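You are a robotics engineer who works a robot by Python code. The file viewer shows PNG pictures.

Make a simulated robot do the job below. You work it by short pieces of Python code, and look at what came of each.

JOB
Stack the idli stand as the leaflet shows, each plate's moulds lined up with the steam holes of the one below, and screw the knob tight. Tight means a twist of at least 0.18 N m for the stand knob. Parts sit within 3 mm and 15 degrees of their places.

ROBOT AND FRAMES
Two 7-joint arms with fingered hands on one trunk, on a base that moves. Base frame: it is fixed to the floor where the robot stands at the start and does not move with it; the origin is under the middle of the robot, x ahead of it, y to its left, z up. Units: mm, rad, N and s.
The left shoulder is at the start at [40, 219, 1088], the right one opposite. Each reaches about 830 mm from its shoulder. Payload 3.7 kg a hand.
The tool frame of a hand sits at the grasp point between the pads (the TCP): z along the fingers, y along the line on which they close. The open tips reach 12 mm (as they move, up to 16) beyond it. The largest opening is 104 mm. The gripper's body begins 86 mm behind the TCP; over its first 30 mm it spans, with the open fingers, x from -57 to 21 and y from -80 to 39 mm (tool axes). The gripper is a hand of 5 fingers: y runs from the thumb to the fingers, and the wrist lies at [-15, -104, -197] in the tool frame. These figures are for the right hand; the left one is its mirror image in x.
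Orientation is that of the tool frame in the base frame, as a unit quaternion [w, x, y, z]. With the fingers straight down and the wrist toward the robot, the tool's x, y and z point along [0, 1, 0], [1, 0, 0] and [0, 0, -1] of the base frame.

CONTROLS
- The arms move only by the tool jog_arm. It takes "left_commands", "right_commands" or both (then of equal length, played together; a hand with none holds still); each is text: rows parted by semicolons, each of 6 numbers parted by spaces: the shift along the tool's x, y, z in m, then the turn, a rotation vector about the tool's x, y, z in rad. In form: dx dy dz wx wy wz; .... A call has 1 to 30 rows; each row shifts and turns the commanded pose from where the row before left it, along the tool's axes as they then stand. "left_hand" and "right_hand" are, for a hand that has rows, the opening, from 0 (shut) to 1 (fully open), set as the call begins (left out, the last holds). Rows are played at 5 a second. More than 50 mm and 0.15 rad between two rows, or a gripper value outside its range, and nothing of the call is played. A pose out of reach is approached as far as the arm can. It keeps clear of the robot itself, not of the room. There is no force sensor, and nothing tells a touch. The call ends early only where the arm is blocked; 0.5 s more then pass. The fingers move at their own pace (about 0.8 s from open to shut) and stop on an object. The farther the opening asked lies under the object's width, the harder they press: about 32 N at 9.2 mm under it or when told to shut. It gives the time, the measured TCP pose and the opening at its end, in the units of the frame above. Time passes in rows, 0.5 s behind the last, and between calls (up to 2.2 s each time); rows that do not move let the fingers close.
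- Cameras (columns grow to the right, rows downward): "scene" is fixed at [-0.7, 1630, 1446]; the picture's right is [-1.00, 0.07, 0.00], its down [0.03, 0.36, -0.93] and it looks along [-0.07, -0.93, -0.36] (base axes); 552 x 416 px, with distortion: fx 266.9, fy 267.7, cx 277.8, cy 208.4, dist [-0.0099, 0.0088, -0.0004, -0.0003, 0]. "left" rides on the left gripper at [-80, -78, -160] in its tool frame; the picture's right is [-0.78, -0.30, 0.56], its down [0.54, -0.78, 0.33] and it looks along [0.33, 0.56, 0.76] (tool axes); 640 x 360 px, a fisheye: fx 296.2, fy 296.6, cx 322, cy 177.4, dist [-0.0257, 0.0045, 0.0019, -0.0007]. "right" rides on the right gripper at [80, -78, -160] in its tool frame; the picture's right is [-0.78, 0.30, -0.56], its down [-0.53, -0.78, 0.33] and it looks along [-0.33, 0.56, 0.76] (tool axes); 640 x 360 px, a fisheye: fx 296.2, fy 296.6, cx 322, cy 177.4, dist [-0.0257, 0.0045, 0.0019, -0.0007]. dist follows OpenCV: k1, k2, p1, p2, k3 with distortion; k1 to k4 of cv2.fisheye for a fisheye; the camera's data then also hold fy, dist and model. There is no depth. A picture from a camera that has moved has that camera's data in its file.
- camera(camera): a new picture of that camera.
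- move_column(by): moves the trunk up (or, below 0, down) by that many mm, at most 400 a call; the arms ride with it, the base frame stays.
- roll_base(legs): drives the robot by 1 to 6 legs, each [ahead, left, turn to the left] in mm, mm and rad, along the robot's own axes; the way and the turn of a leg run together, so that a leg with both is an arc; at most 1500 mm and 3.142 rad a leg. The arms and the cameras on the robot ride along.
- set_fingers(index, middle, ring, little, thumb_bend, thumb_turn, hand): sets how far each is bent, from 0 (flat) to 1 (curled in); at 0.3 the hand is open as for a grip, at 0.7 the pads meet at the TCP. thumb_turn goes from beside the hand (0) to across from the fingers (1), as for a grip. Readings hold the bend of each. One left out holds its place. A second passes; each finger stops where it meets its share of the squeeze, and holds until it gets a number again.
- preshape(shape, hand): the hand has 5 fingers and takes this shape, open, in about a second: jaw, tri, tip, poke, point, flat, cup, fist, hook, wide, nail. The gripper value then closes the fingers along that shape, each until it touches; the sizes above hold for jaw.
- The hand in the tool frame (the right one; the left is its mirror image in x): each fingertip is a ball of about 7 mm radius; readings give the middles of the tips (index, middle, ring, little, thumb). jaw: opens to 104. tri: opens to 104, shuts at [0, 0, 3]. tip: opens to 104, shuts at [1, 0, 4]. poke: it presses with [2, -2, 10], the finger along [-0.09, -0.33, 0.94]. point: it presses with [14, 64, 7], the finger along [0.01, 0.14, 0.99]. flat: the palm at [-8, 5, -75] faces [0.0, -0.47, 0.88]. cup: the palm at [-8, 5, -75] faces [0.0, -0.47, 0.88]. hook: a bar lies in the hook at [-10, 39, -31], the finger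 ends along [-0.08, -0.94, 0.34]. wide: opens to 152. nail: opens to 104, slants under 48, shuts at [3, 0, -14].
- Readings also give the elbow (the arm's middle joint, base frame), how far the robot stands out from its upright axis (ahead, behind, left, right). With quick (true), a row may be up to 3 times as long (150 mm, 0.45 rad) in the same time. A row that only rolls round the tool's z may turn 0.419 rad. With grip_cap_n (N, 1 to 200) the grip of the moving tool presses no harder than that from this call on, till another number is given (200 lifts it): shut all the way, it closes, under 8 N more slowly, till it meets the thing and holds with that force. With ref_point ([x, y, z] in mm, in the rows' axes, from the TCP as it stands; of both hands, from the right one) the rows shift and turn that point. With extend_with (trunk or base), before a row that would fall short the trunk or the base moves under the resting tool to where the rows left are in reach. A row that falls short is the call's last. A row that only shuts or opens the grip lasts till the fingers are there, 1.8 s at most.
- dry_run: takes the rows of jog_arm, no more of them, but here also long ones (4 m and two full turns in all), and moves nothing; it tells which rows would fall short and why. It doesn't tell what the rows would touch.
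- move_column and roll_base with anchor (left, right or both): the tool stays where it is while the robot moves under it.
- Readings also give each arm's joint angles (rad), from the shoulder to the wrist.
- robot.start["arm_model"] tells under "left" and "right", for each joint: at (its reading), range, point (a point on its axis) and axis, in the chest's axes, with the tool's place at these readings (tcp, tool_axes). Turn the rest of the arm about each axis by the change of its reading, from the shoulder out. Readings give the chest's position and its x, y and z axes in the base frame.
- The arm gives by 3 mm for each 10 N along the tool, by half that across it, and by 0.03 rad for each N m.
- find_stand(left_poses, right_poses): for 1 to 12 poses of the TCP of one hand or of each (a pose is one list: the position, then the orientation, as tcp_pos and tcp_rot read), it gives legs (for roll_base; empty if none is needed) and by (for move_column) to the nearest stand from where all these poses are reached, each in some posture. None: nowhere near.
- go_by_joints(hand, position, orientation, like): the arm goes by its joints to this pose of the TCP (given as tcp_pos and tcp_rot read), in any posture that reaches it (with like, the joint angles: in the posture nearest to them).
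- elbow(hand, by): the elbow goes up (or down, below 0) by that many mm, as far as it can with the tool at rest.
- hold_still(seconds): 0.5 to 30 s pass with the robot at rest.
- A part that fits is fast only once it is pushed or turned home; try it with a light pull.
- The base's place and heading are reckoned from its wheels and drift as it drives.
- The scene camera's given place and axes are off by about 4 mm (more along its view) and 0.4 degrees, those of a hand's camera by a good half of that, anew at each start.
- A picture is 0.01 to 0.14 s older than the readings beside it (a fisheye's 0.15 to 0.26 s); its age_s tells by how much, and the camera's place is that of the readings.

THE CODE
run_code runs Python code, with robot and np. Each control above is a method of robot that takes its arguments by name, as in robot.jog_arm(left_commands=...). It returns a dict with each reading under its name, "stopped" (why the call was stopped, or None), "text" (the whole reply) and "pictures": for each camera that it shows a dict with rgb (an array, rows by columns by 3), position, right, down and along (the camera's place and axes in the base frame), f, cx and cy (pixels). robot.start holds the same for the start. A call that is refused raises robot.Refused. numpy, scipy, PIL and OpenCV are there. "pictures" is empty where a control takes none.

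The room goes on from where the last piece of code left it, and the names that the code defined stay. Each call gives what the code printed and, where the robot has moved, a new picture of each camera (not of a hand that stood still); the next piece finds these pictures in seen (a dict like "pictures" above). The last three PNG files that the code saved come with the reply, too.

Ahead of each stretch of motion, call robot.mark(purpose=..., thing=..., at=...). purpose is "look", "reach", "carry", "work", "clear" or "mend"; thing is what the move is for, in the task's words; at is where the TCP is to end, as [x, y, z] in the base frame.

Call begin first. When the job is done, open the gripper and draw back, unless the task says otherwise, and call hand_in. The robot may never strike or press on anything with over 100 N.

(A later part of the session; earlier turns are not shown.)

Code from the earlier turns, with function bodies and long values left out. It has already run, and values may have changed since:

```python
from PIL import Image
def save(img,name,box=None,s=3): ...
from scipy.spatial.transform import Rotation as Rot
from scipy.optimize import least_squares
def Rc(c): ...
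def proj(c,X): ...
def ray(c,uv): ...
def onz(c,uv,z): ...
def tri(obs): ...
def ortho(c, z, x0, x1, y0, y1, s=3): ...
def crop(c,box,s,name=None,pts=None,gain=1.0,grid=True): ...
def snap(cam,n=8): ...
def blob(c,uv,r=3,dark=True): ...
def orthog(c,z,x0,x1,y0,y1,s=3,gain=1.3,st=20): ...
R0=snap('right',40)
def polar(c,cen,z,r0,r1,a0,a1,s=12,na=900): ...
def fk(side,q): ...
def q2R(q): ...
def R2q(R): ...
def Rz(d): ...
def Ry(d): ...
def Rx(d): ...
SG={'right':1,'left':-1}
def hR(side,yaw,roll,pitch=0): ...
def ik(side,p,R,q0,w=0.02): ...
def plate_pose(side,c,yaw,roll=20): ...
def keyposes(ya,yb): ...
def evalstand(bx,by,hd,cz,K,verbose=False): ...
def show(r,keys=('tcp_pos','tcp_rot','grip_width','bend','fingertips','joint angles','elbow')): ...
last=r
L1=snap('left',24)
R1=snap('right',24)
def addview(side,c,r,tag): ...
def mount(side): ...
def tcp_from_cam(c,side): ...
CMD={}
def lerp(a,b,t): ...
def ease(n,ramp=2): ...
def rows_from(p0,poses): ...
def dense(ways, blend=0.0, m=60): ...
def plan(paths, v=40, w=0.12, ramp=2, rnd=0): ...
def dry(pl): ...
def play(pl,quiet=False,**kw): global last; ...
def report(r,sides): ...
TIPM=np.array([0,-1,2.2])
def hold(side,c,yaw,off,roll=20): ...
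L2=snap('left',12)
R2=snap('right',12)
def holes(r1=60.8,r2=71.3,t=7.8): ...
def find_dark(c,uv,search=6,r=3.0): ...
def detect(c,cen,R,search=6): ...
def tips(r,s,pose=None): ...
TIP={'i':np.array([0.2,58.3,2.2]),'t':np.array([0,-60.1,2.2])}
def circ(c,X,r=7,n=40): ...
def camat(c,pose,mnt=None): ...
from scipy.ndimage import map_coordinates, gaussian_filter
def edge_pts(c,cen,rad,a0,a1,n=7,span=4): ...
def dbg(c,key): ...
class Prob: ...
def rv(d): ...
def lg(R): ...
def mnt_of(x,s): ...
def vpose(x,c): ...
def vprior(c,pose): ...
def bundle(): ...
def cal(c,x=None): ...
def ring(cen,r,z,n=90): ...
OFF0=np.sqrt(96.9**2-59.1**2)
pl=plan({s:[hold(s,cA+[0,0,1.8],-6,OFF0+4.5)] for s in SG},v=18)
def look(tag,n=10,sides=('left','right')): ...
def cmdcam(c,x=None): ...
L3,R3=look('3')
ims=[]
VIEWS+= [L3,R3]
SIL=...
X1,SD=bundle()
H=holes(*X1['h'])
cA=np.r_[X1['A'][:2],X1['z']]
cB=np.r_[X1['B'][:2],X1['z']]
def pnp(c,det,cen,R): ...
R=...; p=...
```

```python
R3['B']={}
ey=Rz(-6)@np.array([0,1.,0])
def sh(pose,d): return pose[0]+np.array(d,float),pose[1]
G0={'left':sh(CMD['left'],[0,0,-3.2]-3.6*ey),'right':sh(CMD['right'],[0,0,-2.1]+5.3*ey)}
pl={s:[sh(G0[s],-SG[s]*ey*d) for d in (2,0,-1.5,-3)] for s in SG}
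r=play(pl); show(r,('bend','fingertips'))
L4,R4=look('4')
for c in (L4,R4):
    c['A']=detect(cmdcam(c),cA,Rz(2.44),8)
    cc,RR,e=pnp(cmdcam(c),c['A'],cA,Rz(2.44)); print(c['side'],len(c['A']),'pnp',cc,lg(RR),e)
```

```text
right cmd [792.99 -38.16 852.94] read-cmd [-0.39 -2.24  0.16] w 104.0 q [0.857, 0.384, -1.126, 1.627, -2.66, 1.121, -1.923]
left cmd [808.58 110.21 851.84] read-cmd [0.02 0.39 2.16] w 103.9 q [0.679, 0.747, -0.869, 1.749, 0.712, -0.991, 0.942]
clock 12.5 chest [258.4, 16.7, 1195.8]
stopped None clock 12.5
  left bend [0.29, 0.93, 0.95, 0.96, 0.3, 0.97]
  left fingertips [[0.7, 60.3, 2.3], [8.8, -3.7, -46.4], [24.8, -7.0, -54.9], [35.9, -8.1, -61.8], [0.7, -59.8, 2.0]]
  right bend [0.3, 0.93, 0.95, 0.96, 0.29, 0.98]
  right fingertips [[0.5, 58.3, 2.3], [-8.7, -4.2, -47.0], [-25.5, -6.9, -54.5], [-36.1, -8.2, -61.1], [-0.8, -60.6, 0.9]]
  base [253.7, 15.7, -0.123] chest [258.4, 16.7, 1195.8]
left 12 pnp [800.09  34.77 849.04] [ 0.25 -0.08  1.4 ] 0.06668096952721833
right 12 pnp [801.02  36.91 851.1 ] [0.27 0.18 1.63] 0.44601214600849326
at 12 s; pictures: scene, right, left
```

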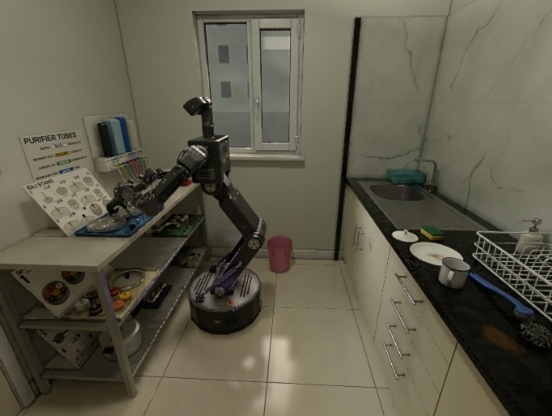

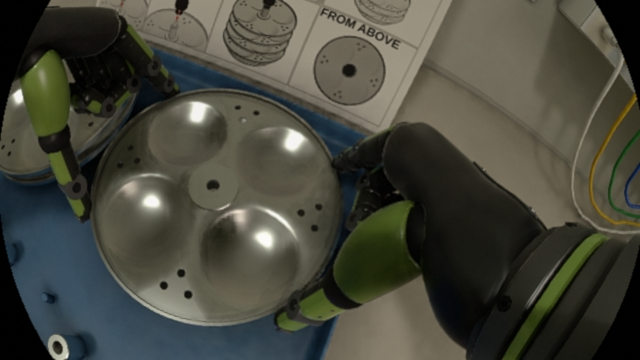

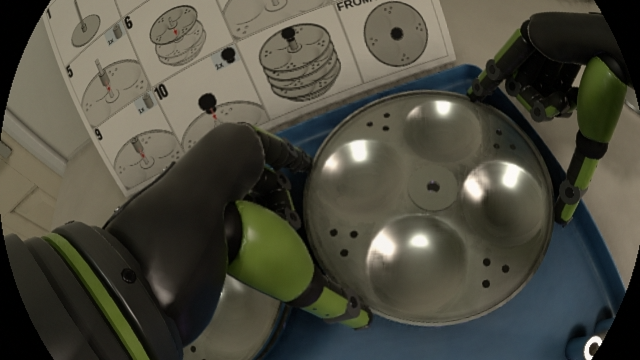

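```python
robot.mark(purpose='carry',thing='idli plate',at=[767,-395,848])
G1={s:sh(G0[s],-SG[s]*ey*(-4)) for s in SG}
print({s:G1[s][0]-CMD[s][0] for s in SG})
```

```text
{'right': array([0.1 , 0.99, 0.  ]), 'left': array([-0.1 , -0.99,  0.  ])}
at 12 s; pictures: none, as the robot has not moved
```

```python
pl={s:[sh(G1[s],[0,0,z]) for z in (0,2,6,13,22,30,35)] for s in SG}
r=play(pl); show(r,('bend','fingertips'))
L5,R5=look('5')
for c in (L5,R5):
    c['A']=detect(cmdcam(c),cA+[0,0,34],Rz(1.5),8)
    cc,RR,e=pnp(cmdcam(c),c['A'],cA+[0,0,34],Rz(1.5)); print(c['side'],len(c['A']),'pnp',cc,lg(RR),e)
```

```text
right cmd [793.09 -37.17 887.94] read-cmd [-0.59 -1.33  1.16] w 103.4 q [0.911, 0.391, -1.108, 1.686, -2.609, 1.203, -1.918]
left cmd [808.48 109.21 886.84] read-cmd [1.32 2.29 2.86] w 89.6 q [0.73, 0.763, -0.843, 1.803, 0.754, -1.077, 0.953]
clock 14.4 chest [258.7, 16.7, 1195.8]
stopped None clock 14.4
  left bend [0.34, 0.93, 0.95, 0.96, 0.35, 0.98]
  left fingertips [[-0.6, 54.6, 2.9], [8.8, -3.7, -46.4], [24.8, -7.0, -54.9], [35.9, -8.1, -61.8], [-0.5, -59.9, 0.7]]
  right bend [0.3, 0.93, 0.95, 0.96, 0.28, 0.97]
  right fingertips [[-0.6, 58.7, 2.5], [-8.7, -4.2, -47.0], [-25.5, -6.9, -54.5], [-36.1, -8.2, -61.1], [-0.5, -60.1, 1.5]]
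  base [253.7, 15.7, -0.123] chest [258.7, 16.7, 1195.8]
left 12 pnp [797.22  34.33 883.77] [0.76 0.16 1.72] 0.2512837063021371
right 12 pnp [799.6   36.6  885.27] [0.6 0.6 2.6] 1.0786993176799664
at 15 s; pictures: scene, right, left
```

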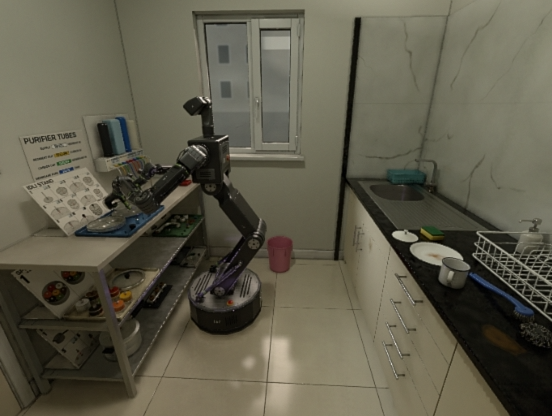

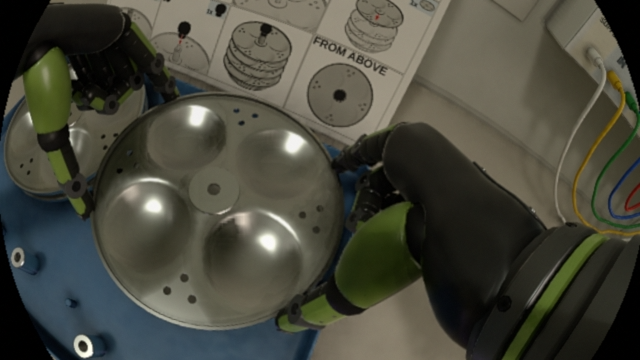

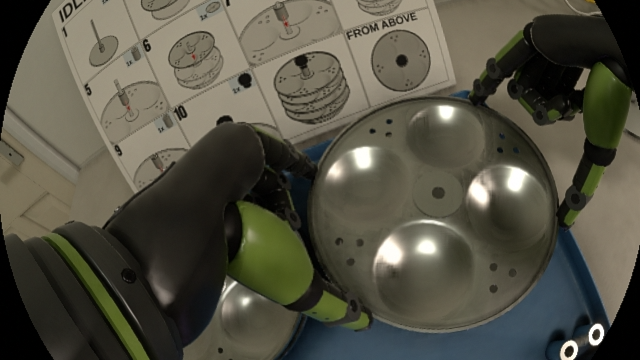

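```python
def calw(c):
    cc=cal(c)
    if c['tag']=='0':
        o=X1['odo']; R=Rz(o[2]); cc['position']=R@(cc['position']-[790,0,0])+[790,0,0]+np.r_[o[:2],0]
        for k in ('right','down','along'): cc[k]=R@cc[k]
    return cc
rod=np.array([774.6,-322,976])
ims=[]
for c,b in ((R0,(345,78,375,108)),(R1,(220,218,250,248))):
    ims.append(crop(c,b,20,gain=1.2,pts=proj(calw(c),[[774.6,-322,z] for z in range(950,1000,5)])))
Image.fromarray(np.hstack(ims)).save('a.png')
for z in (970,975,980,985): print(z,proj(calw(R0),[774.6,-322,z]),proj(calw(R1),[774.6,-322,z]))
crop(L5,(280,70,620,345),4,'b.png',gain=1.9,pts=list(L5['A'].values()))
crop(R5,(50,70,390,345),4,'c.png',gain=1.9,pts=list(R5['A'].values()));
```

```text
970 [[358.29  97.27]] [[234.07 232.19]]
975 [[360.55  95.5 ]] [[235.27 231.51]]
980 [[362.83  93.71]] [[236.49 230.82]]
985 [[365.15  91.89]] [[237.75 230.1 ]]
at 15 s; pictures: a.png, b.png, c.png
```

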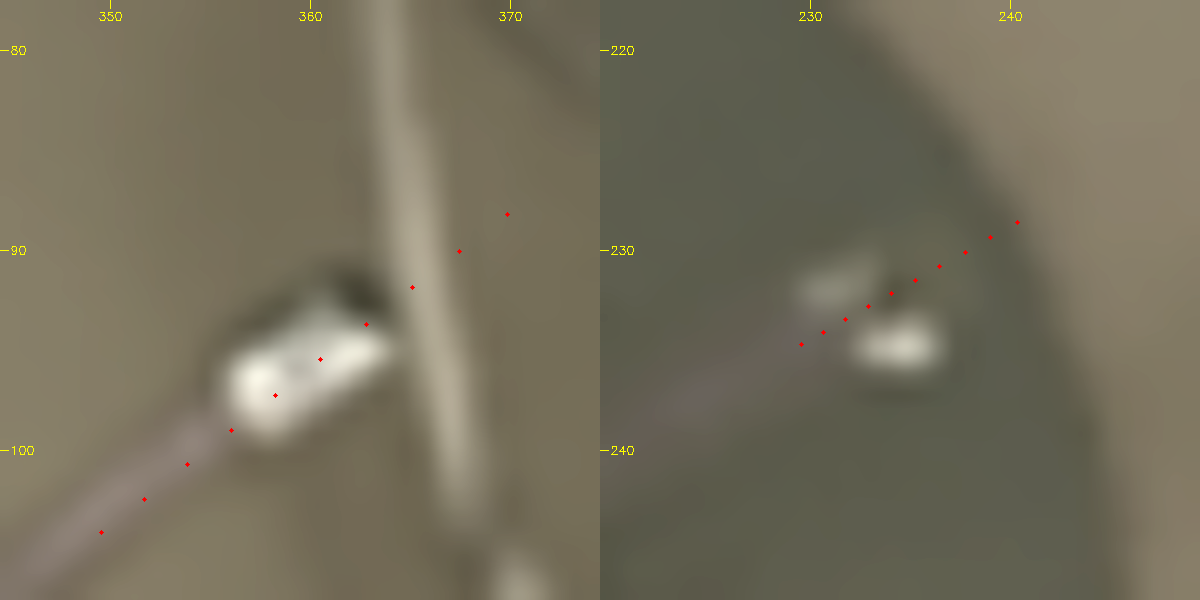

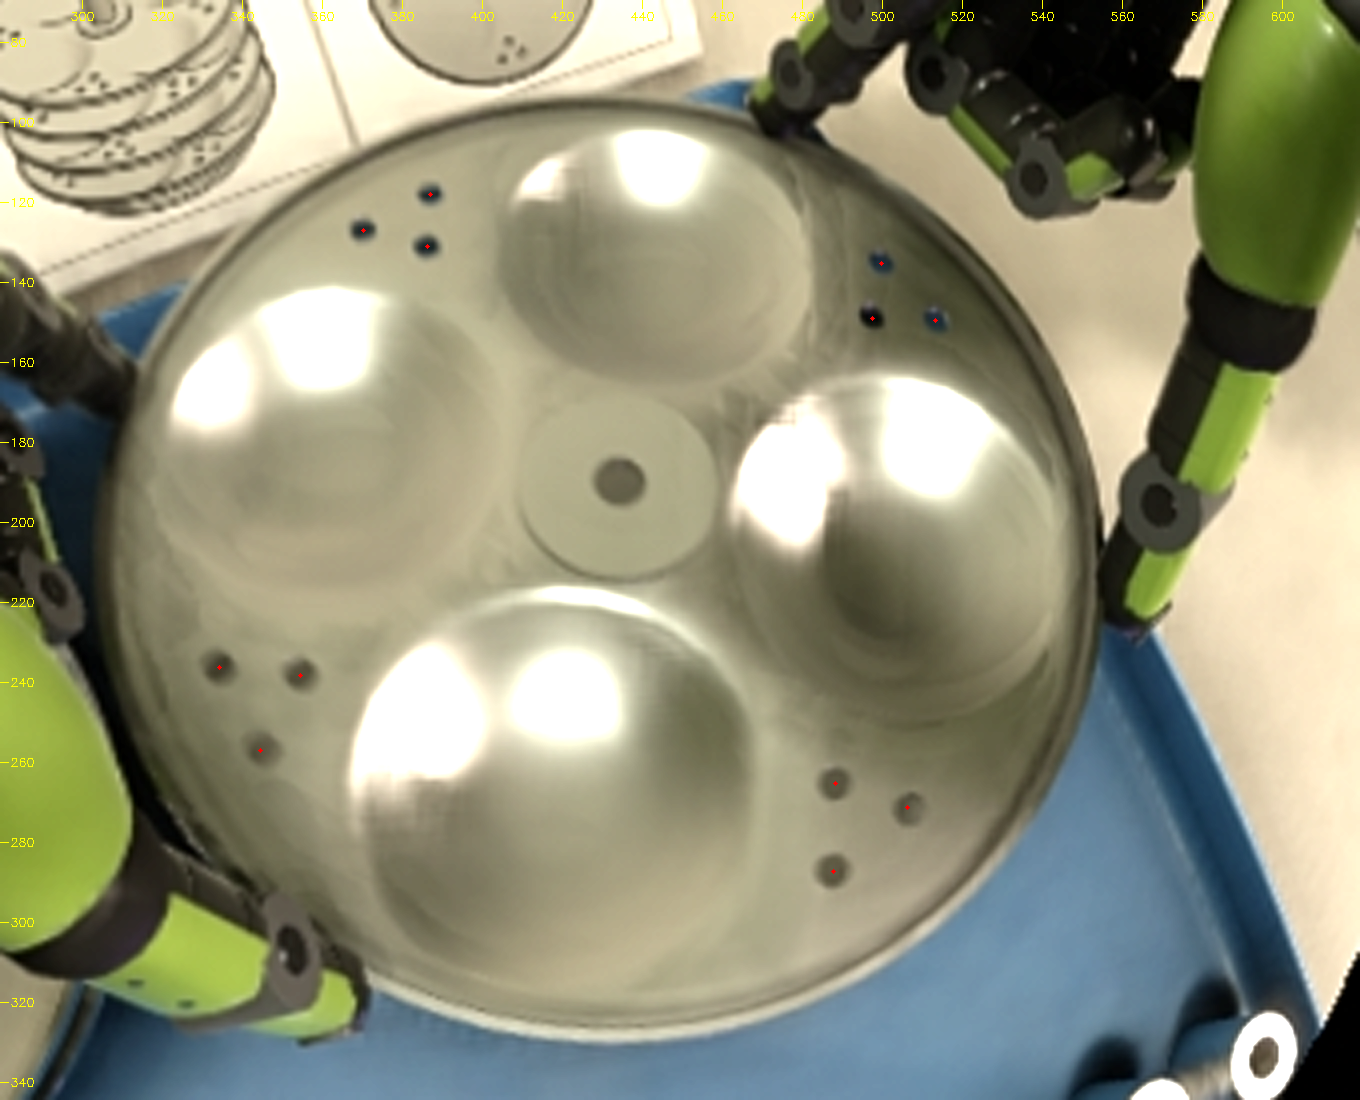

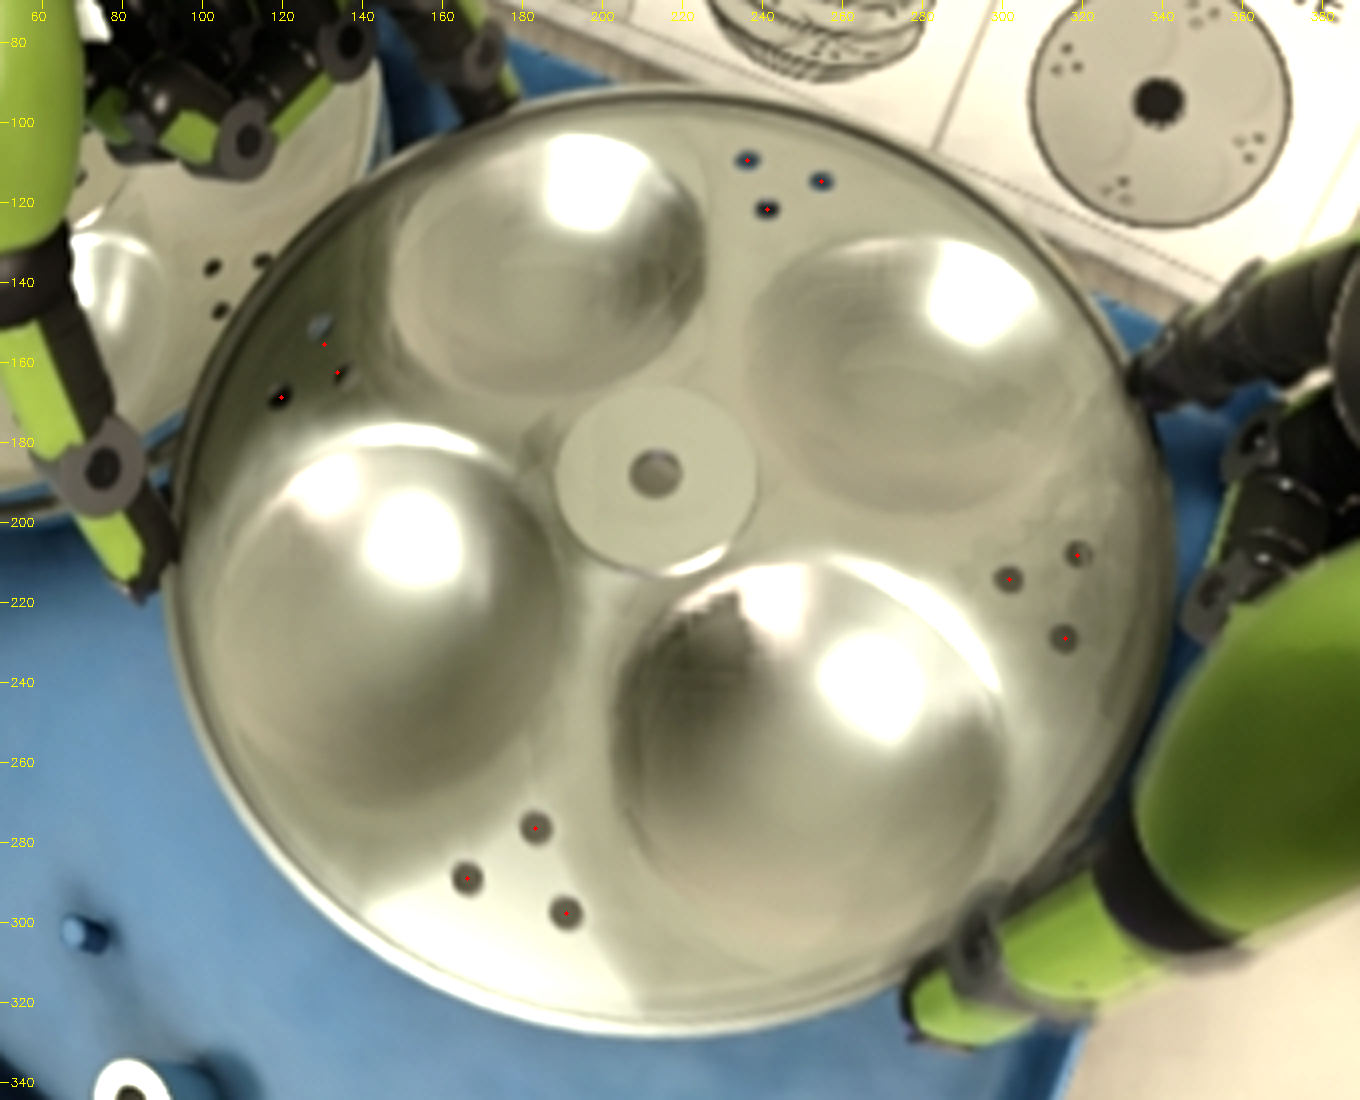

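```python
def plate_fit(c,cen,R,search=8,cam=None):
    cc=cam or cmdcam(c)
    d=detect(cc,cen,R,search)
    for it in range(2):
        for k in range(5):
            if len(d)<5: break
            p,RR,e=pnp(cc,d,cen,R); er={i:np.linalg.norm(proj(cc,p+RR@H[i])[0]-d[i]) for i in d}
            w=max(er,key=er.get)
            if er[w]<0.6: break
            d.pop(w)
        if it==0: cen,R=p,RR; d=detect(cc,cen,R,4)
    return p,RR,e,d
F=[plate_fit(c,cA+[0,0,34],Rz(1.5)) for c in (L5,R5)]
for f in F: print(f[0],lg(f[1]),f[2],len(f[3]))
OBJ={}
def attach(c,yaw):
    OBJ['pose']=(np.array(c,float),Rz(yaw)); p,R=OBJ['pose']
    OBJ['rel']={s:(R.T@(CMD[s][0]-p),R.T@CMD[s][1]) for s in SG}
def objhands(pose): return {s:(pose[0]+pose[1]@OBJ['rel'][s][0],pose[1]@OBJ['rel'][s][1]) for s in SG}
def objnow():
    s='left'; R=CMD[s][1]@OBJ['rel'][s][1].T; return CMD[s][0]-R@OBJ['rel'][s][0],R
def objplan(ways,v=30,w=0.06,ramp=3,rnd=2):
    CMD['obj']=objnow(); L=plan({'obj':ways},v=v,w=w,ramp=ramp,rnd=rnd)['obj']; CMD.pop('obj')
    return {s:[objhands(p)[s] for p in L] for s in SG}
def objlist(L): return {s:[objhands(p)[s] for p in L] for s in SG}
def PP(x,y,z,yaw): return np.array([x,y,z],float),Rz(yaw)
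attach((F[0][0]+F[1][0])/2,(lg(F[0][1])[2]+lg(F[1][1])[2])/2); print(OBJ['pose'][0],lg(OBJ['pose'][1]))
YA=10
full=objplan([PP(790,-50,985,4),PP(783,-140,1003,6),PP(774.6,-322,1003,YA),PP(774.6,-322,843,YA)],v=36)
dry(full)
```

```text
[797.16  34.3  883.81] [0.81 0.13 1.74] 0.10248125112349424 10
[799.6   36.59 885.28] [0.65 0.6  2.61] 0.14293337304914586 10
[798.38  35.44 884.54] [0.   0.   2.18]
19 rows: right hand would fall short: row 15, 16, 17, 18, 19 (row 15: joint 7 at its end (1 is at the shoulder); short by 25.0 mm and 0.0 rad; another posture of the arm reaches the last pose; with extend_with the robot looks for a place from which the rows are in reach)
left fingertips at the last pose, as now bent (base frame): [[827.0, -247.0, 843.0], [769.0, -223.0, 888.0], [766.0, -205.0, 890.0], [764.0, -192.0, 893.0], [717.0, -250.0, 846.0]]
right fingertips at the last pose, as now bent (base frame): [[838.0, -393.0, 845.0], [776.0, -421.0, 888.0], [773.0, -439.0, 890.0], [773.0, -451.0, 892.0], [720.0, -400.0, 846.0]]
at 17 s; pictures: scene, left
```

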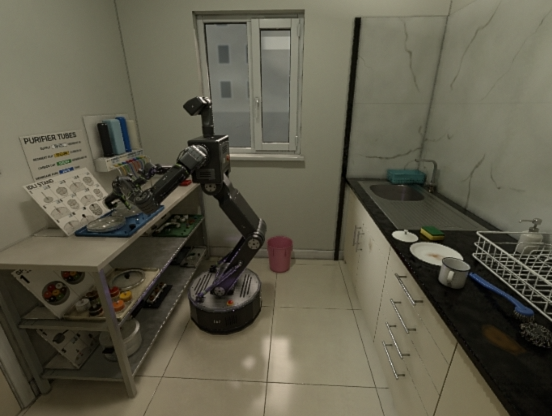

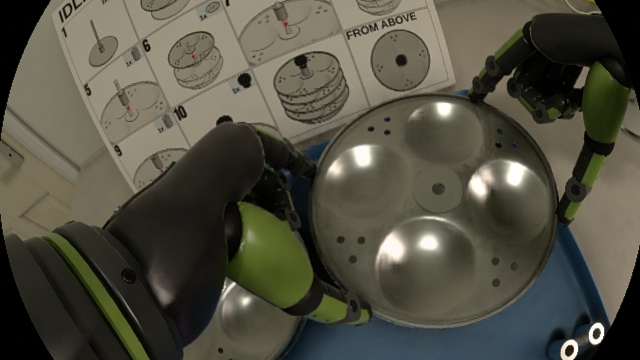

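```python
L6,R6=look('6')
F=[plate_fit(c,cA+[0,0,34],Rz(1.5),10) for c in (L6,R6)]
for f in F: print(f[0],lg(f[1]),f[2],len(f[3]))
print(robot.camera(camera='left')['text'])
Image.fromarray(np.vstack([np.hstack([crop(c,(230,110,400,345),3,gain=1.9) for c in (L5,L6)]),np.hstack([crop(c,(40,20,210,235),3,gain=1.9) for c in (R5,R6)])])).save('a.png')
```

```text
[795.73  45.87 890.44] [-14.49   7.46  -6.34] 0.7963423236009742 4
[795.73  36.55 885.1 ] [0.16 1.76 4.7 ] 0.18672957731695125 12
taken
at 21 s; pictures: a.png
```

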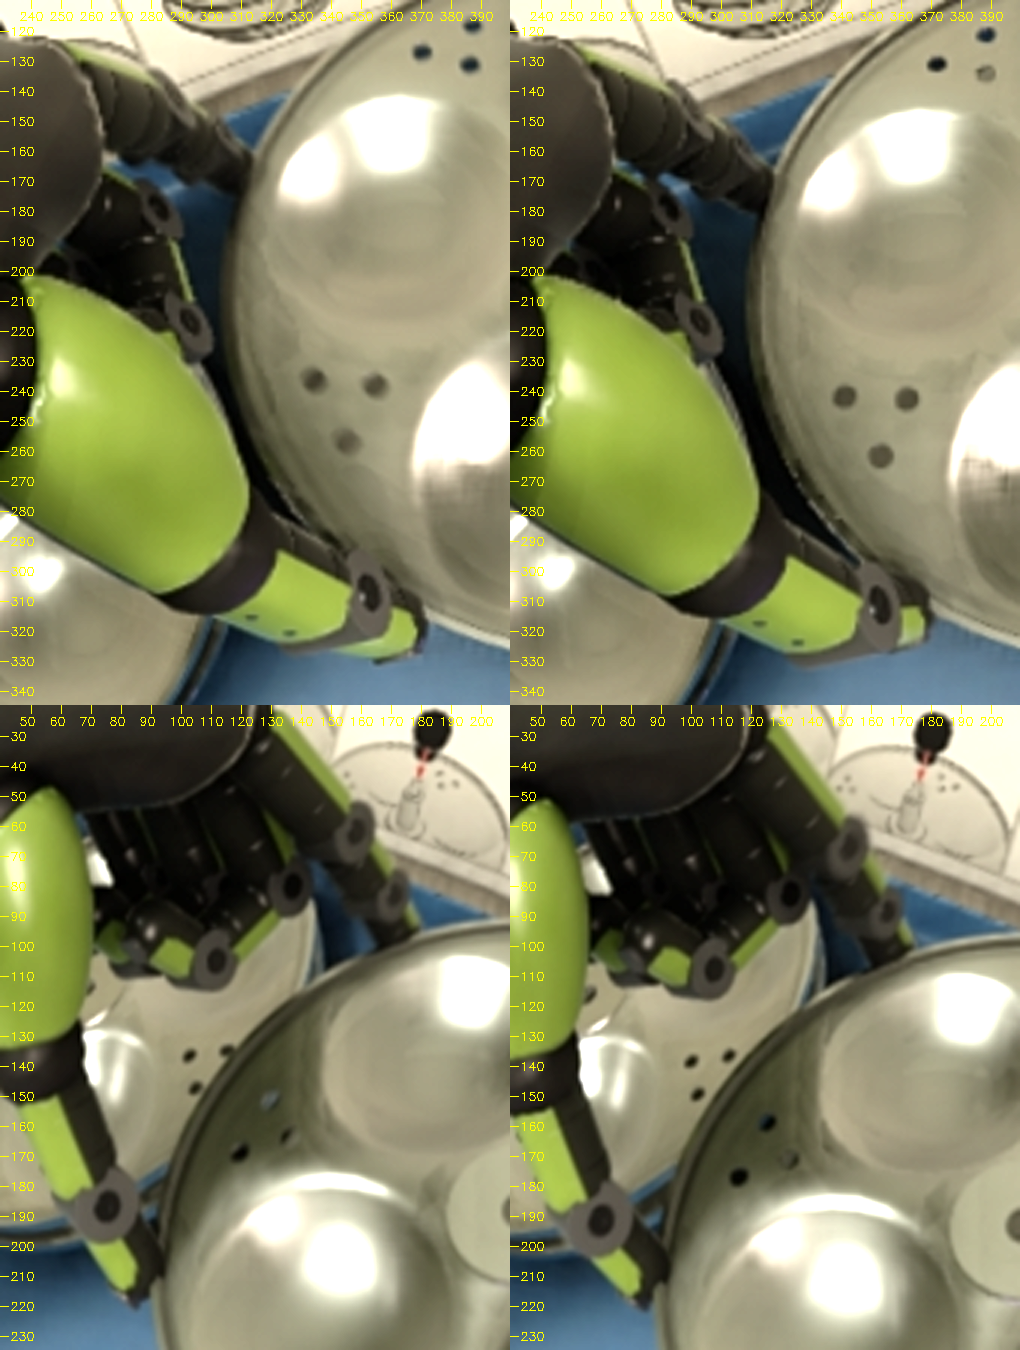

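```python
r=robot.hold_still(seconds=0.5); last=r; show(r,('tcp_pos','grip_width','bend','fingertips'))
print({s:CMD[s][0] for s in SG})
L7,R7=look('7',4)
F=[plate_fit(c,np.array([794.5,35,884.5]),Rz(4),8) for c in (L7,R7)]
for f in F: print(f[0],lg(f[1]),f[2],len(f[3]))
```

```text
stopped None clock 23.2
  left tcp_pos [809.0, 112.9, 888.6]
  left grip_width 86.8
  left bend [0.35, 0.93, 0.95, 0.96, 0.38, 0.98]
  left fingertips [[-0.5, 51.0, 4.4], [8.8, -3.7, -46.4], [24.8, -7.0, -54.9], [35.9, -8.1, -61.8], [-1.0, -58.5, 0.8]]
  right tcp_pos [792.0, -40.1, 888.7]
  right grip_width 91.9
  right bend [0.35, 0.93, 0.95, 0.96, 0.33, 1.0]
  right fingertips [[-0.1, 52.3, 4.4], [-8.7, -4.2, -47.0], [-25.5, -6.9, -54.5], [-36.1, -8.2, -61.1], [-0.2, -61.7, -0.8]]
  base [253.7, 15.7, -0.123] chest [258.6, 16.7, 1195.8]
{'right': array([793.09, -37.17, 887.94]), 'left': array([808.48, 109.21, 886.84])}
[794.87  31.72 883.48] [0.08 1.59 4.09] 0.0908457863163195 10
[795.81  37.1  884.94] [0.18 2.1  4.58] 0.13689639382842056 10
at 23 s; pictures: scene
```

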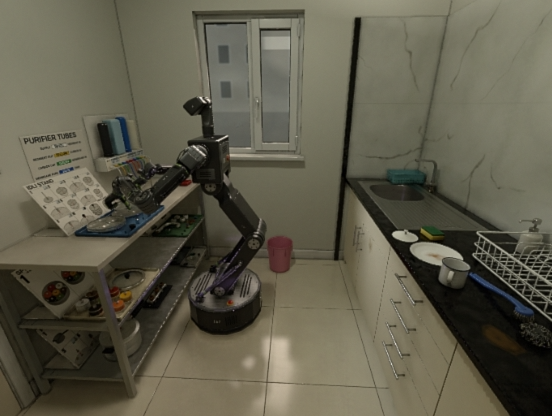

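```python
def attachF(F):
    c=(F[0][0]+F[1][0])/2; R=Rot.from_matrix(np.array([F[0][1],F[1][1]])).mean().as_matrix()
    OBJ['pose']=(c,R); OBJ['rel']={s:(R.T@(CMD[s][0]-c),R.T@CMD[s][1]) for s in SG}
    return c,lg(R)
print(attachF(F))
def dryq(pl):
    r=robot.dry_run(**{s+'_commands':rows_from(CMD[s],p) for s,p in pl.items()}); return r['text'].split('\n')[0]
for ya in (8,4,0,-4,-10,-25,-35,-45):
    full=objplan([PP(790,-50,985,(4+ya)/2*0.5+2),PP(783,-140,1003,(4+ya)/2),PP(774.6,-322,1003,ya),PP(774.6,-322,843,ya)],v=36)
    print(ya,len(full['left']),dryq(full))
```

```text
(array([795.34,  34.41, 884.21]), array([0.13, 1.85, 4.33]))
8 19 right hand would fall short: row 19 (row 19: joint 7 at its end (1 is at the shoulder); short by 9.0 mm and 0.0 rad; another posture of the arm reaches the last pose; with extend_with the robot looks for a place from which the rows are in reach)
4 19 every row is in reach
0 19 every row is in reach
-4 19 every row is in reach
-10 19 every row is in reach
-25 19 every row is in reach
-35 20 left hand would fall short: row 16, 17, 18, 19 (row 16: joint 2 at its end (1 is at the shoulder); short by 21.0 mm and 0.0 rad; the last pose is in reach with the trunk moved by -150.0 mm; with extend_with the robot looks for a place from which the rows are in reach)
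-45 22 left hand would fall short: row 15, 16, 17, 18, 19, 20, 21 (row 15: joint 2 at its end (1 is at the shoulder); short by 6.0 mm and 0.017 rad; no clear posture reaches the last pose from here; it does with the base 100.0 mm ahead and 0.0 to the left and the trunk moved by -150.0; with extend_with the robot looks for a place from which the rows are in reach)
at 26 s; pictures: scene
```

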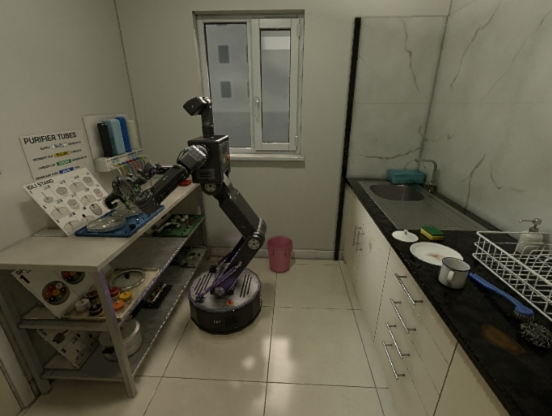

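```python
YA=1.0
robot.mark(purpose='carry',thing='idli plate',at=[762,-396,846])
pl=objplan([PP(790,-45,980,3.5),PP(783,-140,1004,2.5),PP(774.6,-316,1004,YA),PP(774.6,-322,995,YA),PP(774.6,-322,986,YA)],v=32,ramp=4,rnd=1)
print(len(pl['left']),dryq(pl)); print(np.array([ (p[0]-p[1]@OBJ['rel']['left'][1].T@OBJ['rel']['left'][0]) for p in pl['left']]))
r=play(pl); show(r,('grip_width','bend','fingertips'))
L8,R8=look('8')
o=objnow(); F=[plate_fit(c,o[0],o[1],10) for c in (L8,R8)]
for f in F: print(f[0],lg(f[1]),f[2],len(f[3]))
def holeview(cs,F,name,w=16,s=20,gain=1.8,extra=None):
    ims=[]
    for c,f in zip(cs,F):
        cc=cmdcam(c); u,v=proj(cc,f[0]+[0,0,.7])[0]
        ims.append(crop(c,(int(u)-w,int(v)-w,int(u)+w,int(v)+w),s,gain=gain,pts=proj(cc,np.vstack([ring(f[0],4.25,f[0][2]+.7,16),f[0]+[0,0,.7]]))))
    Image.fromarray(np.hstack(ims)).save(name)
holeview((L8,R8),F,'a.png')
```

```text
18 every row is in reach
[[ 795.02   29.64  889.96]
 [ 794.51   22.01  899.17]
 [ 793.74   10.57  912.97]
 [ 792.71   -4.69  931.38]
 [ 791.49  -22.81  953.24]
 [ 790.03  -43.95  972.96]
 [ 788.18  -69.61  985.47]
 [ 786.08  -98.13  993.42]
 [ 784.05 -127.19  999.72]
 [ 782.29 -156.62 1003.18]
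 [ 780.79 -186.4  1004.  ]
 [ 779.36 -216.28 1004.  ]
 [ 777.93 -246.16 1004.  ]
 [ 776.58 -274.54 1004.  ]
 [ 775.46 -298.24 1003.61]
 [ 774.79 -314.   1000.22]
 [ 774.6  -320.76  993.1 ]
 [ 774.6  -322.    986.  ]]
right cmd [ 768.07 -393.32  989.74] read-cmd [-1.27 -6.58  0.56] w 87.4 q [0.899, 1.143, -0.75, 1.607, -1.803, 1.019, -2.662]
left cmd [ 791.97 -248.08  988.97] read-cmd [1.23 0.68 1.43] w 86.6 q [1.325, -0.136, -1.293, 1.173, 0.674, -1.227, 1.361]
clock 30.3 chest [259.4, 12.7, 1196.1]
stopped None clock 30.3
  left grip_width 86.6
  left bend [0.35, 0.93, 0.95, 0.96, 0.38, 0.98]
  left fingertips [[0.3, 52.6, 4.4], [8.8, -3.7, -46.4], [24.8, -7.0, -54.9], [35.9, -8.1, -61.8], [-0.3, -58.6, 1.5]]
  right grip_width 87.4
  right bend [0.35, 0.93, 0.95, 0.96, 0.38, 0.98]
  right fingertips [[1.3, 52.1, 4.1], [-8.7, -4.2, -47.0], [-25.5, -6.9, -54.5], [-36.1, -8.2, -61.1], [-1.1, -59.0, 0.9]]
  base [253.7, 15.7, -0.123] chest [259.4, 12.7, 1196.1]
Traceback (most recent call last):
  File "code29", line 8, in <module>
    o=objnow(); F=[plate_fit(c,o[0],o[1],10) for c in (L8,R8)]
                   ~~~~~~~~~^^^^^^^^^^^^^^^^
  File "code25", line 12, in plate_fit
    if it==0: cen,R=p,RR; d=detect(cc,cen,R,4)
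                    ^
UnboundLocalError: cannot access local variable 'p' where it is not associated with a value
at 31 s; pictures: scene, right, left
```

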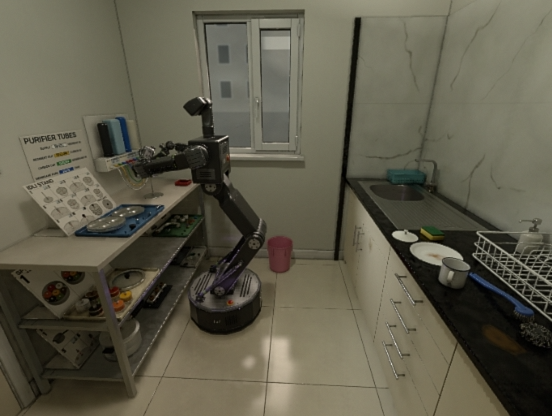

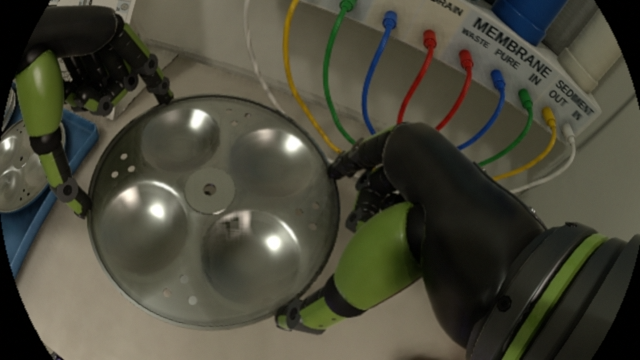

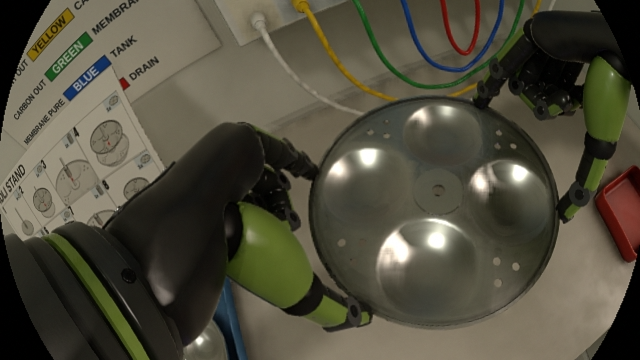

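```python
def grads(c):
    if 'gx' not in c:
        g=np.log(c['rgb'].astype(np.float32)+12)
        c['gx']=gaussian_filter(g,(0.7,0.7,0),order=(0,1,0)); c['gy']=gaussian_filter(g,(0.7,0.7,0),order=(1,0,0))
    return c['gx'],c['gy']
def ringscore(c,uvr,offs):
    gx,gy=grads(c); cen=uvr.mean(0); t=np.roll(uvr,-1,0)-np.roll(uvr,1,0); n=np.c_[t[:,1],-t[:,0]]; n/=np.linalg.norm(n,axis=1)[:,None]
    Pq=uvr[None]+offs[:,None]; v=[]
    for k in range(3):
        v.append(map_coordinates(gx[...,k],[Pq[...,1],Pq[...,0]],order=1)*n[:,0]+map_coordinates(gy[...,k],[Pq[...,1],Pq[...,0]],order=1)*n[:,1])
    v=np.array(v); v=np.sign(v)*np.sqrt(np.abs(v))
    return np.linalg.norm(v.mean(2),axis=0)
def find_ring(c,cc,X,R,rad,search,n=24):
    t=np.linspace(0,2*np.pi,n,endpoint=False); uvr=proj(cc,X+rad*np.c_[np.cos(t),np.sin(t),0*t]@R.T); u0=proj(cc,X)[0]
    g=np.arange(-search,search+.01,0.5); offs=np.array(np.meshgrid(g,g)).reshape(2,-1).T
    s=ringscore(c,uvr,offs); o=offs[s.argmax()]
    g=np.arange(-.8,.81,0.1); offs=o+np.array(np.meshgrid(g,g)).reshape(2,-1).T
    s=ringscore(c,uvr,offs); w=np.clip(s-(s.max()-0.12*(s.max()-s.min())),0,None)+1e-12
    return u0+(offs*w[:,None]).sum(0)/w.sum(),s.max()
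def plate_fit(c,cen,R,search=8,cam=None,thr=0.12):
    cc=cam or cmdcam(c)
    # global shift first
    g=np.arange(-search,search+.01,0.5); offs=np.array(np.meshgrid(g,g)).reshape(2,-1).T; t=np.linspace(0,2*np.pi,16,endpoint=False)
    S=sum(ringscore(c,proj(cc,cen+R@h+2.3*np.c_[np.cos(t),np.sin(t),0*t]@R.T),offs) for h in H); o=offs[S.argmax()]
    d={i:proj(cc,cen+R@H[i])[0]+o for i in range(12)}; cen,R,e=pnp(cc,d,cen,R)
    for srch in (3.5,1.5):
        d={}
        for i in range(12):
            uv,s=find_ring(c,cc,cen+R@H[i],R,2.3,srch)
            if s>thr: d[i]=uv
        while True:
            p,RR,e=pnp(cc,d,cen,R); er={i:np.linalg.norm(proj(cc,p+RR@H[i])[0]-d[i]) for i in d}
            w=max(er,key=er.get)
            if er[w]<0.6 or len(d)<=5: break
            d.pop(w)
        cen,R=p,RR
    return p,RR,e,d
def holeview(cs,F,name,w=16,s=20,gain=1.8,mark=True):
    ims=[]
    for c,f in zip(cs,F):
        cc=cmdcam(c); u,v=proj(cc,f[0]+[0,0,.7])[0]
        ims.append(crop(c,(int(u)-w,int(v)-w,int(u)+w,int(v)+w),s,gain=gain,pts=proj(cc,np.vstack([ring(f[0],4.25,f[0][2]+.7,16),f[0]+[0,0,.7]])) if mark else None))
    Image.fromarray(np.hstack(ims)).save(name)
L8,R8=look('8',30)
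o=objnow(); F=[plate_fit(c,o[0],o[1],10) for c in (L8,R8)]
for f in F: print(f[0],lg(f[1]),f[2],list(f[3]))
holeview((L8,R8),F,'a.png',w=13,s=26,gain=2.2)
for c,f in zip((L8,R8),F):
    cc=cmdcam(c); print(proj(cc,f[0]+[0,0,.7]),proj(cc,[f[0]+[0,0,-d] for d in (3,6,9)]))
```

```text
[ 775.28 -324.57  984.11] [0.14 0.1  1.63] 0.09292728911050283 [0, 1, 5, 6, 7, 8, 9, 10, 11]
[ 777.31 -317.3   986.46] [ 0.8  -2.06  1.96] 0.18869856757051867 [1, 3, 4, 5, 6, 7, 10, 11]
[[438.06 190.76]] [[437.71 193.36]
 [437.43 195.42]
 [437.15 197.42]]
[[208.96 189.83]] [[209.28 192.48]
 [209.54 194.57]
 [209.79 196.61]]
at 34 s; pictures: a.png
```

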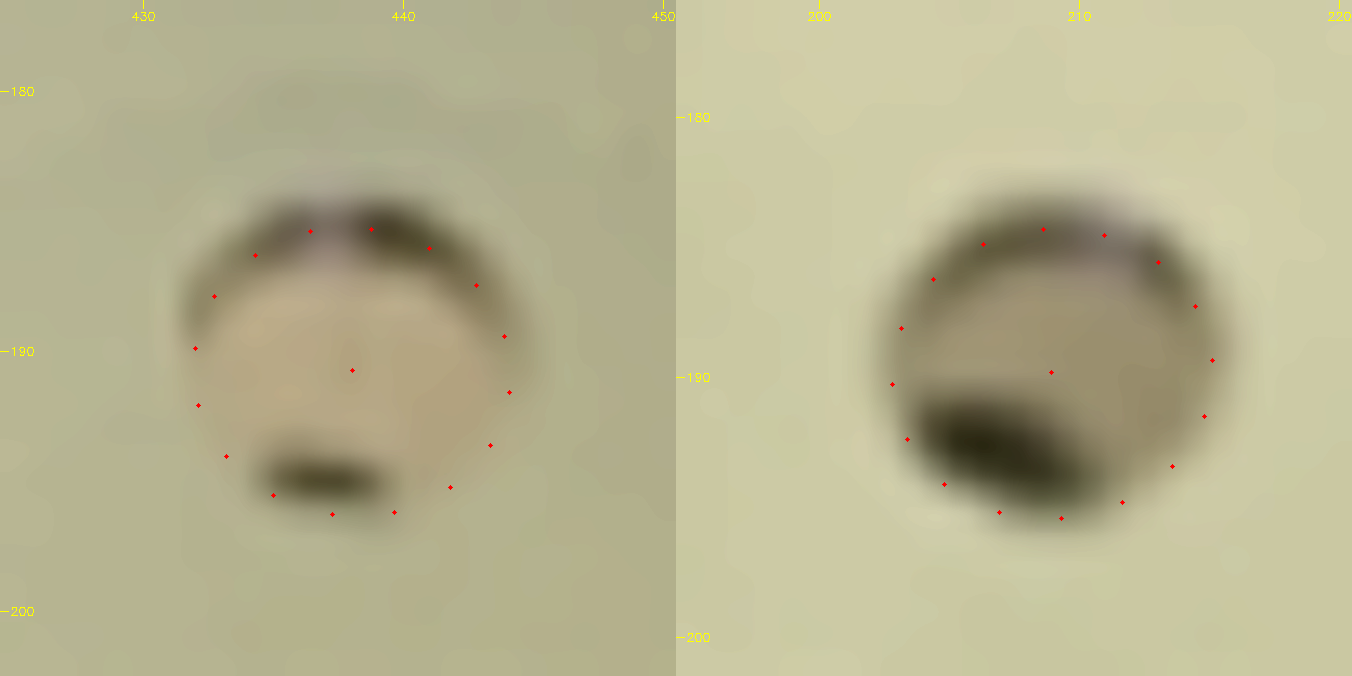

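```python
def incam(c,f):
    # camera expressed in the plate-centred, world-aligned frame
    cc=cmdcam(c); cc['position']=cc['position']-f[0]; return cc
def tipfit(obs,rad=3.0,x0=(0,0,-6),free=False):
    def f(x):
        out=[]
        for cc,e in obs:
            Q=onz(cc,e,x[2]); out.append(np.hypot(Q[:,0]-x[0],Q[:,1]-x[1])-(x[3] if free else rad))
        return np.concatenate(out)
    o=least_squares(f,list(x0)+([rad] if free else [])); return o.x,np.sqrt((o.fun**2).mean())
eL=edge_pts(L8,(436.9,197.9),4.3,-120,-60,5,span=1.5); eR=edge_pts(R8,(205.8,195.8),5.0,-112,-30,8,span=1.5)
print(eL,eR)
obs=[(incam(L8,F[0]),eL),(incam(R8,F[1]),eR)]
for rad in (2.5,3,3.5): print(rad,tipfit(obs,rad,(-1,1,-8)))
print(tipfit(obs,3,(-1,1,-8),True))
# hole centre from its own outline
for c,f in zip((L8,R8),F):
    cc=incam(c,f); u=proj(cc,[0,0,.7])[0]
    e=np.vstack([edge_pts(c,u,6.5,-160,-20,7,span=1.0)]); print(onz(cc,e,0.7)[:,:2].round(1).tolist(),np.hypot(*onz(cc,e,0.7)[:,:2].T))
```

```text
[[434.85 194.35]
 [435.89 194.13]
 [436.9  194.2 ]
 [437.88 194.23]
 [438.85 194.52]] [[203.96 191.26]
 [204.93 190.98]
 [205.92 190.9 ]
 [206.91 191.03]
 [207.82 191.44]
 [208.66 191.95]
 [209.46 192.54]
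 [210.13 193.3 ]]
2.5 (array([-1.23,  2.01, -4.35]), np.float64(0.17152231634152212))
3 (array([-1.54,  2.14, -4.82]), np.float64(0.09671370094483654))
3.5 (array([-1.87,  2.26, -5.24]), np.float64(0.04983724656304034))
(array([-2.09,  2.33, -5.48,  3.82]), np.float64(0.03993164690948652))
[[4.2, 2.6], [5.0, 0.6], [4.9, -1.5], [3.9, -3.1], [2.6, -4.4], [0.8, -4.9], [-1.3, -4.8]] [4.97 5.08 5.14 4.96 5.09 5.01 4.94]
[[0.3, 4.7], [2.2, 4.3], [3.7, 3.2], [4.7, 1.7], [4.9, -0.2], [4.4, -2.1], [3.0, -3.6]] [4.67 4.81 4.9  5.01 4.89 4.9  4.72]
at 34 s; pictures: none, as the robot has not moved
```

```python
o=objnow()
r=play(objlist([sh(o,[-1.6,2.15,-0.7]),sh(o,[-1.6,2.15,-2.0])]))
L9,R9=look('9',16)
o=objnow(); F=[plate_fit(c,f[0]+[-1.6,2.15,-2],f[1],5) for c,f in zip((L9,R9),F)]
for f in F: print(f[0],lg(f[1]),f[2],list(f[3]))
holeview((L9,R9),F,'a.png',w=13,s=26,gain=2.2)
```

```text
right cmd [ 766.47 -391.17  987.74] read-cmd [-0.47 -6.03  0.06] w 87.9 q [0.888, 1.147, -0.752, 1.621, -1.808, 1.007, -2.653]
left cmd [ 790.37 -245.93  986.97] read-cmd [1.13 1.93 2.13] w 86.7 q [1.353, -0.117, -1.354, 1.19, 0.712, -1.201, 1.405]
clock 37.2 chest [260.1, 13.9, 1196.2]
[ 773.97 -322.15  982.69] [-0.15  0.02  1.83] 0.12831614529900118 [0, 1, 4, 5, 6, 7, 8, 9, 10, 11]
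[ 775.9  -315.62  984.26] [0.53 0.02 2.08] 0.18330139304499224 [0, 2, 3, 4, 5, 6, 7, 8, 10, 11]
at 38 s; pictures: scene, a.png
```

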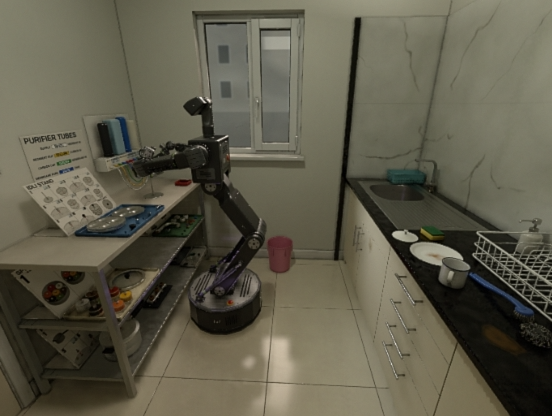

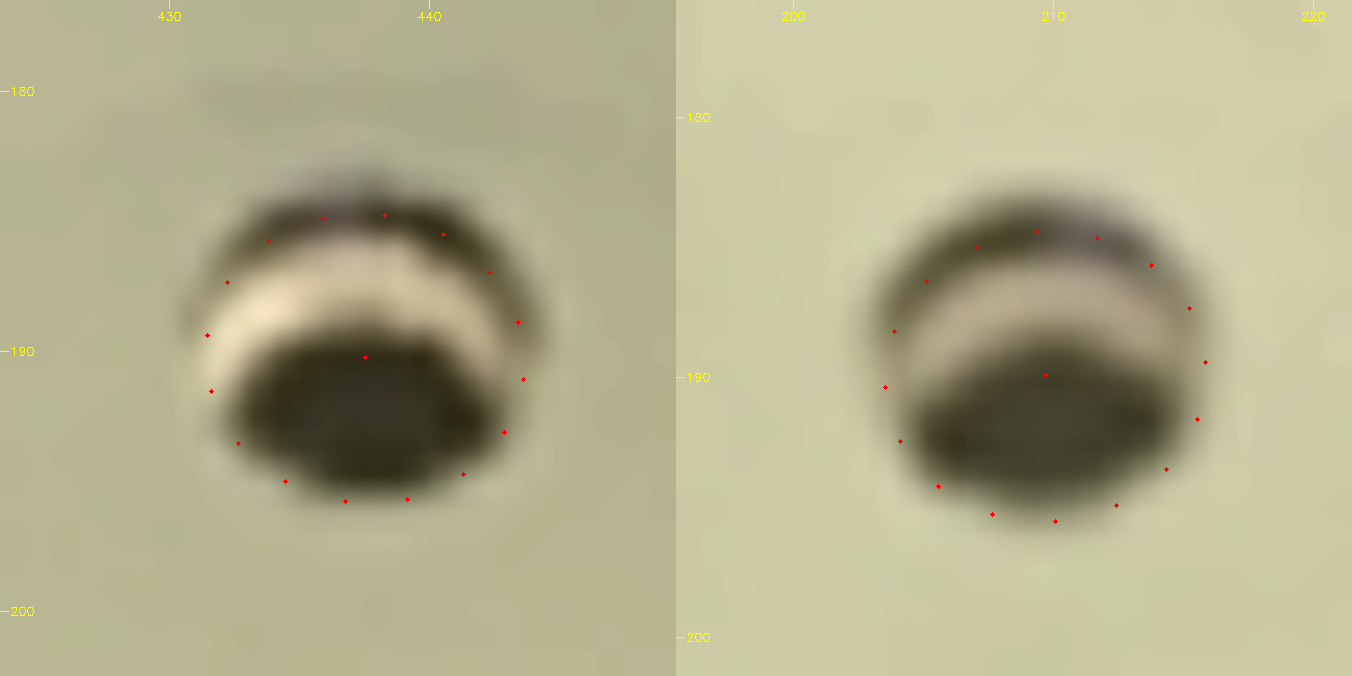

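```python
eL=edge_pts(L9,(437.4,194),5.3,-155,-25,11,span=1.5); eR=edge_pts(R9,(209.7,194),5.3,-155,-25,11,span=1.5)
obs=[(incam(L9,F[0]),eL),(incam(R9,F[1]),eR)]
for rad in (3,3.5,4): print(rad,tipfit(obs,rad,(0,0,-3)))
print(tipfit(obs,3,(0,0,-3),True))
print(objnow()[0])
```

```text
3 (array([-0.17,  0.05, -2.32]), np.float64(0.2812138330552844))
3.5 (array([-0.27,  0.07, -3.24]), np.float64(0.13024202356356968))
4 (array([-0.39,  0.08, -4.15]), np.float64(0.10648399000988376))
(array([-0.34,  0.08, -3.81,  3.81]), np.float64(0.09612706986622169))
[ 773.   -319.85  984.  ]
at 38 s; pictures: none, as the robot has not moved
```

```python
o=objnow(); o=sh(o,[-0.35,0.08,0])
r=play(objlist([sh(o,[0,0,-d]) for d in (0.5,2,4,6.5,9,12)]))
L10,R10=look('10',10)
F=[plate_fit(c,f[0]+[-.35,0,-12],f[1],5) for c,f in zip((L10,R10),F)]
for f in F: print(f[0],lg(f[1]),f[2],list(f[3]))
holeview((L10,R10),F,'a.png',w=26,s=13,gain=2.0,mark=False)
```

```text
right cmd [ 766.12 -391.09  975.74] read-cmd [-0.82 -6.21  0.16] w 87.9 q [0.867, 1.147, -0.757, 1.621, -1.817, 0.983, -2.653]
left cmd [ 790.02 -245.85  974.97] read-cmd [1.18 1.25 1.23] w 86.6 q [1.424, -0.106, -1.494, 1.185, 0.801, -1.122, 1.487]
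clock 41.5 chest [259.1, 14.1, 1194.8]
[ 773.34 -321.6   970.29] [-0.21  0.    1.77] 0.13318179863618965 [0, 1, 2, 4, 5, 6, 7, 8, 9, 10, 11]
[ 775.48 -315.17  972.16] [ 0.62 -1.99  1.95] 0.19928592089239616 [1, 3, 4, 5, 6, 7, 8, 9, 10, 11]
at 42 s; pictures: scene, right, left, a.png
```

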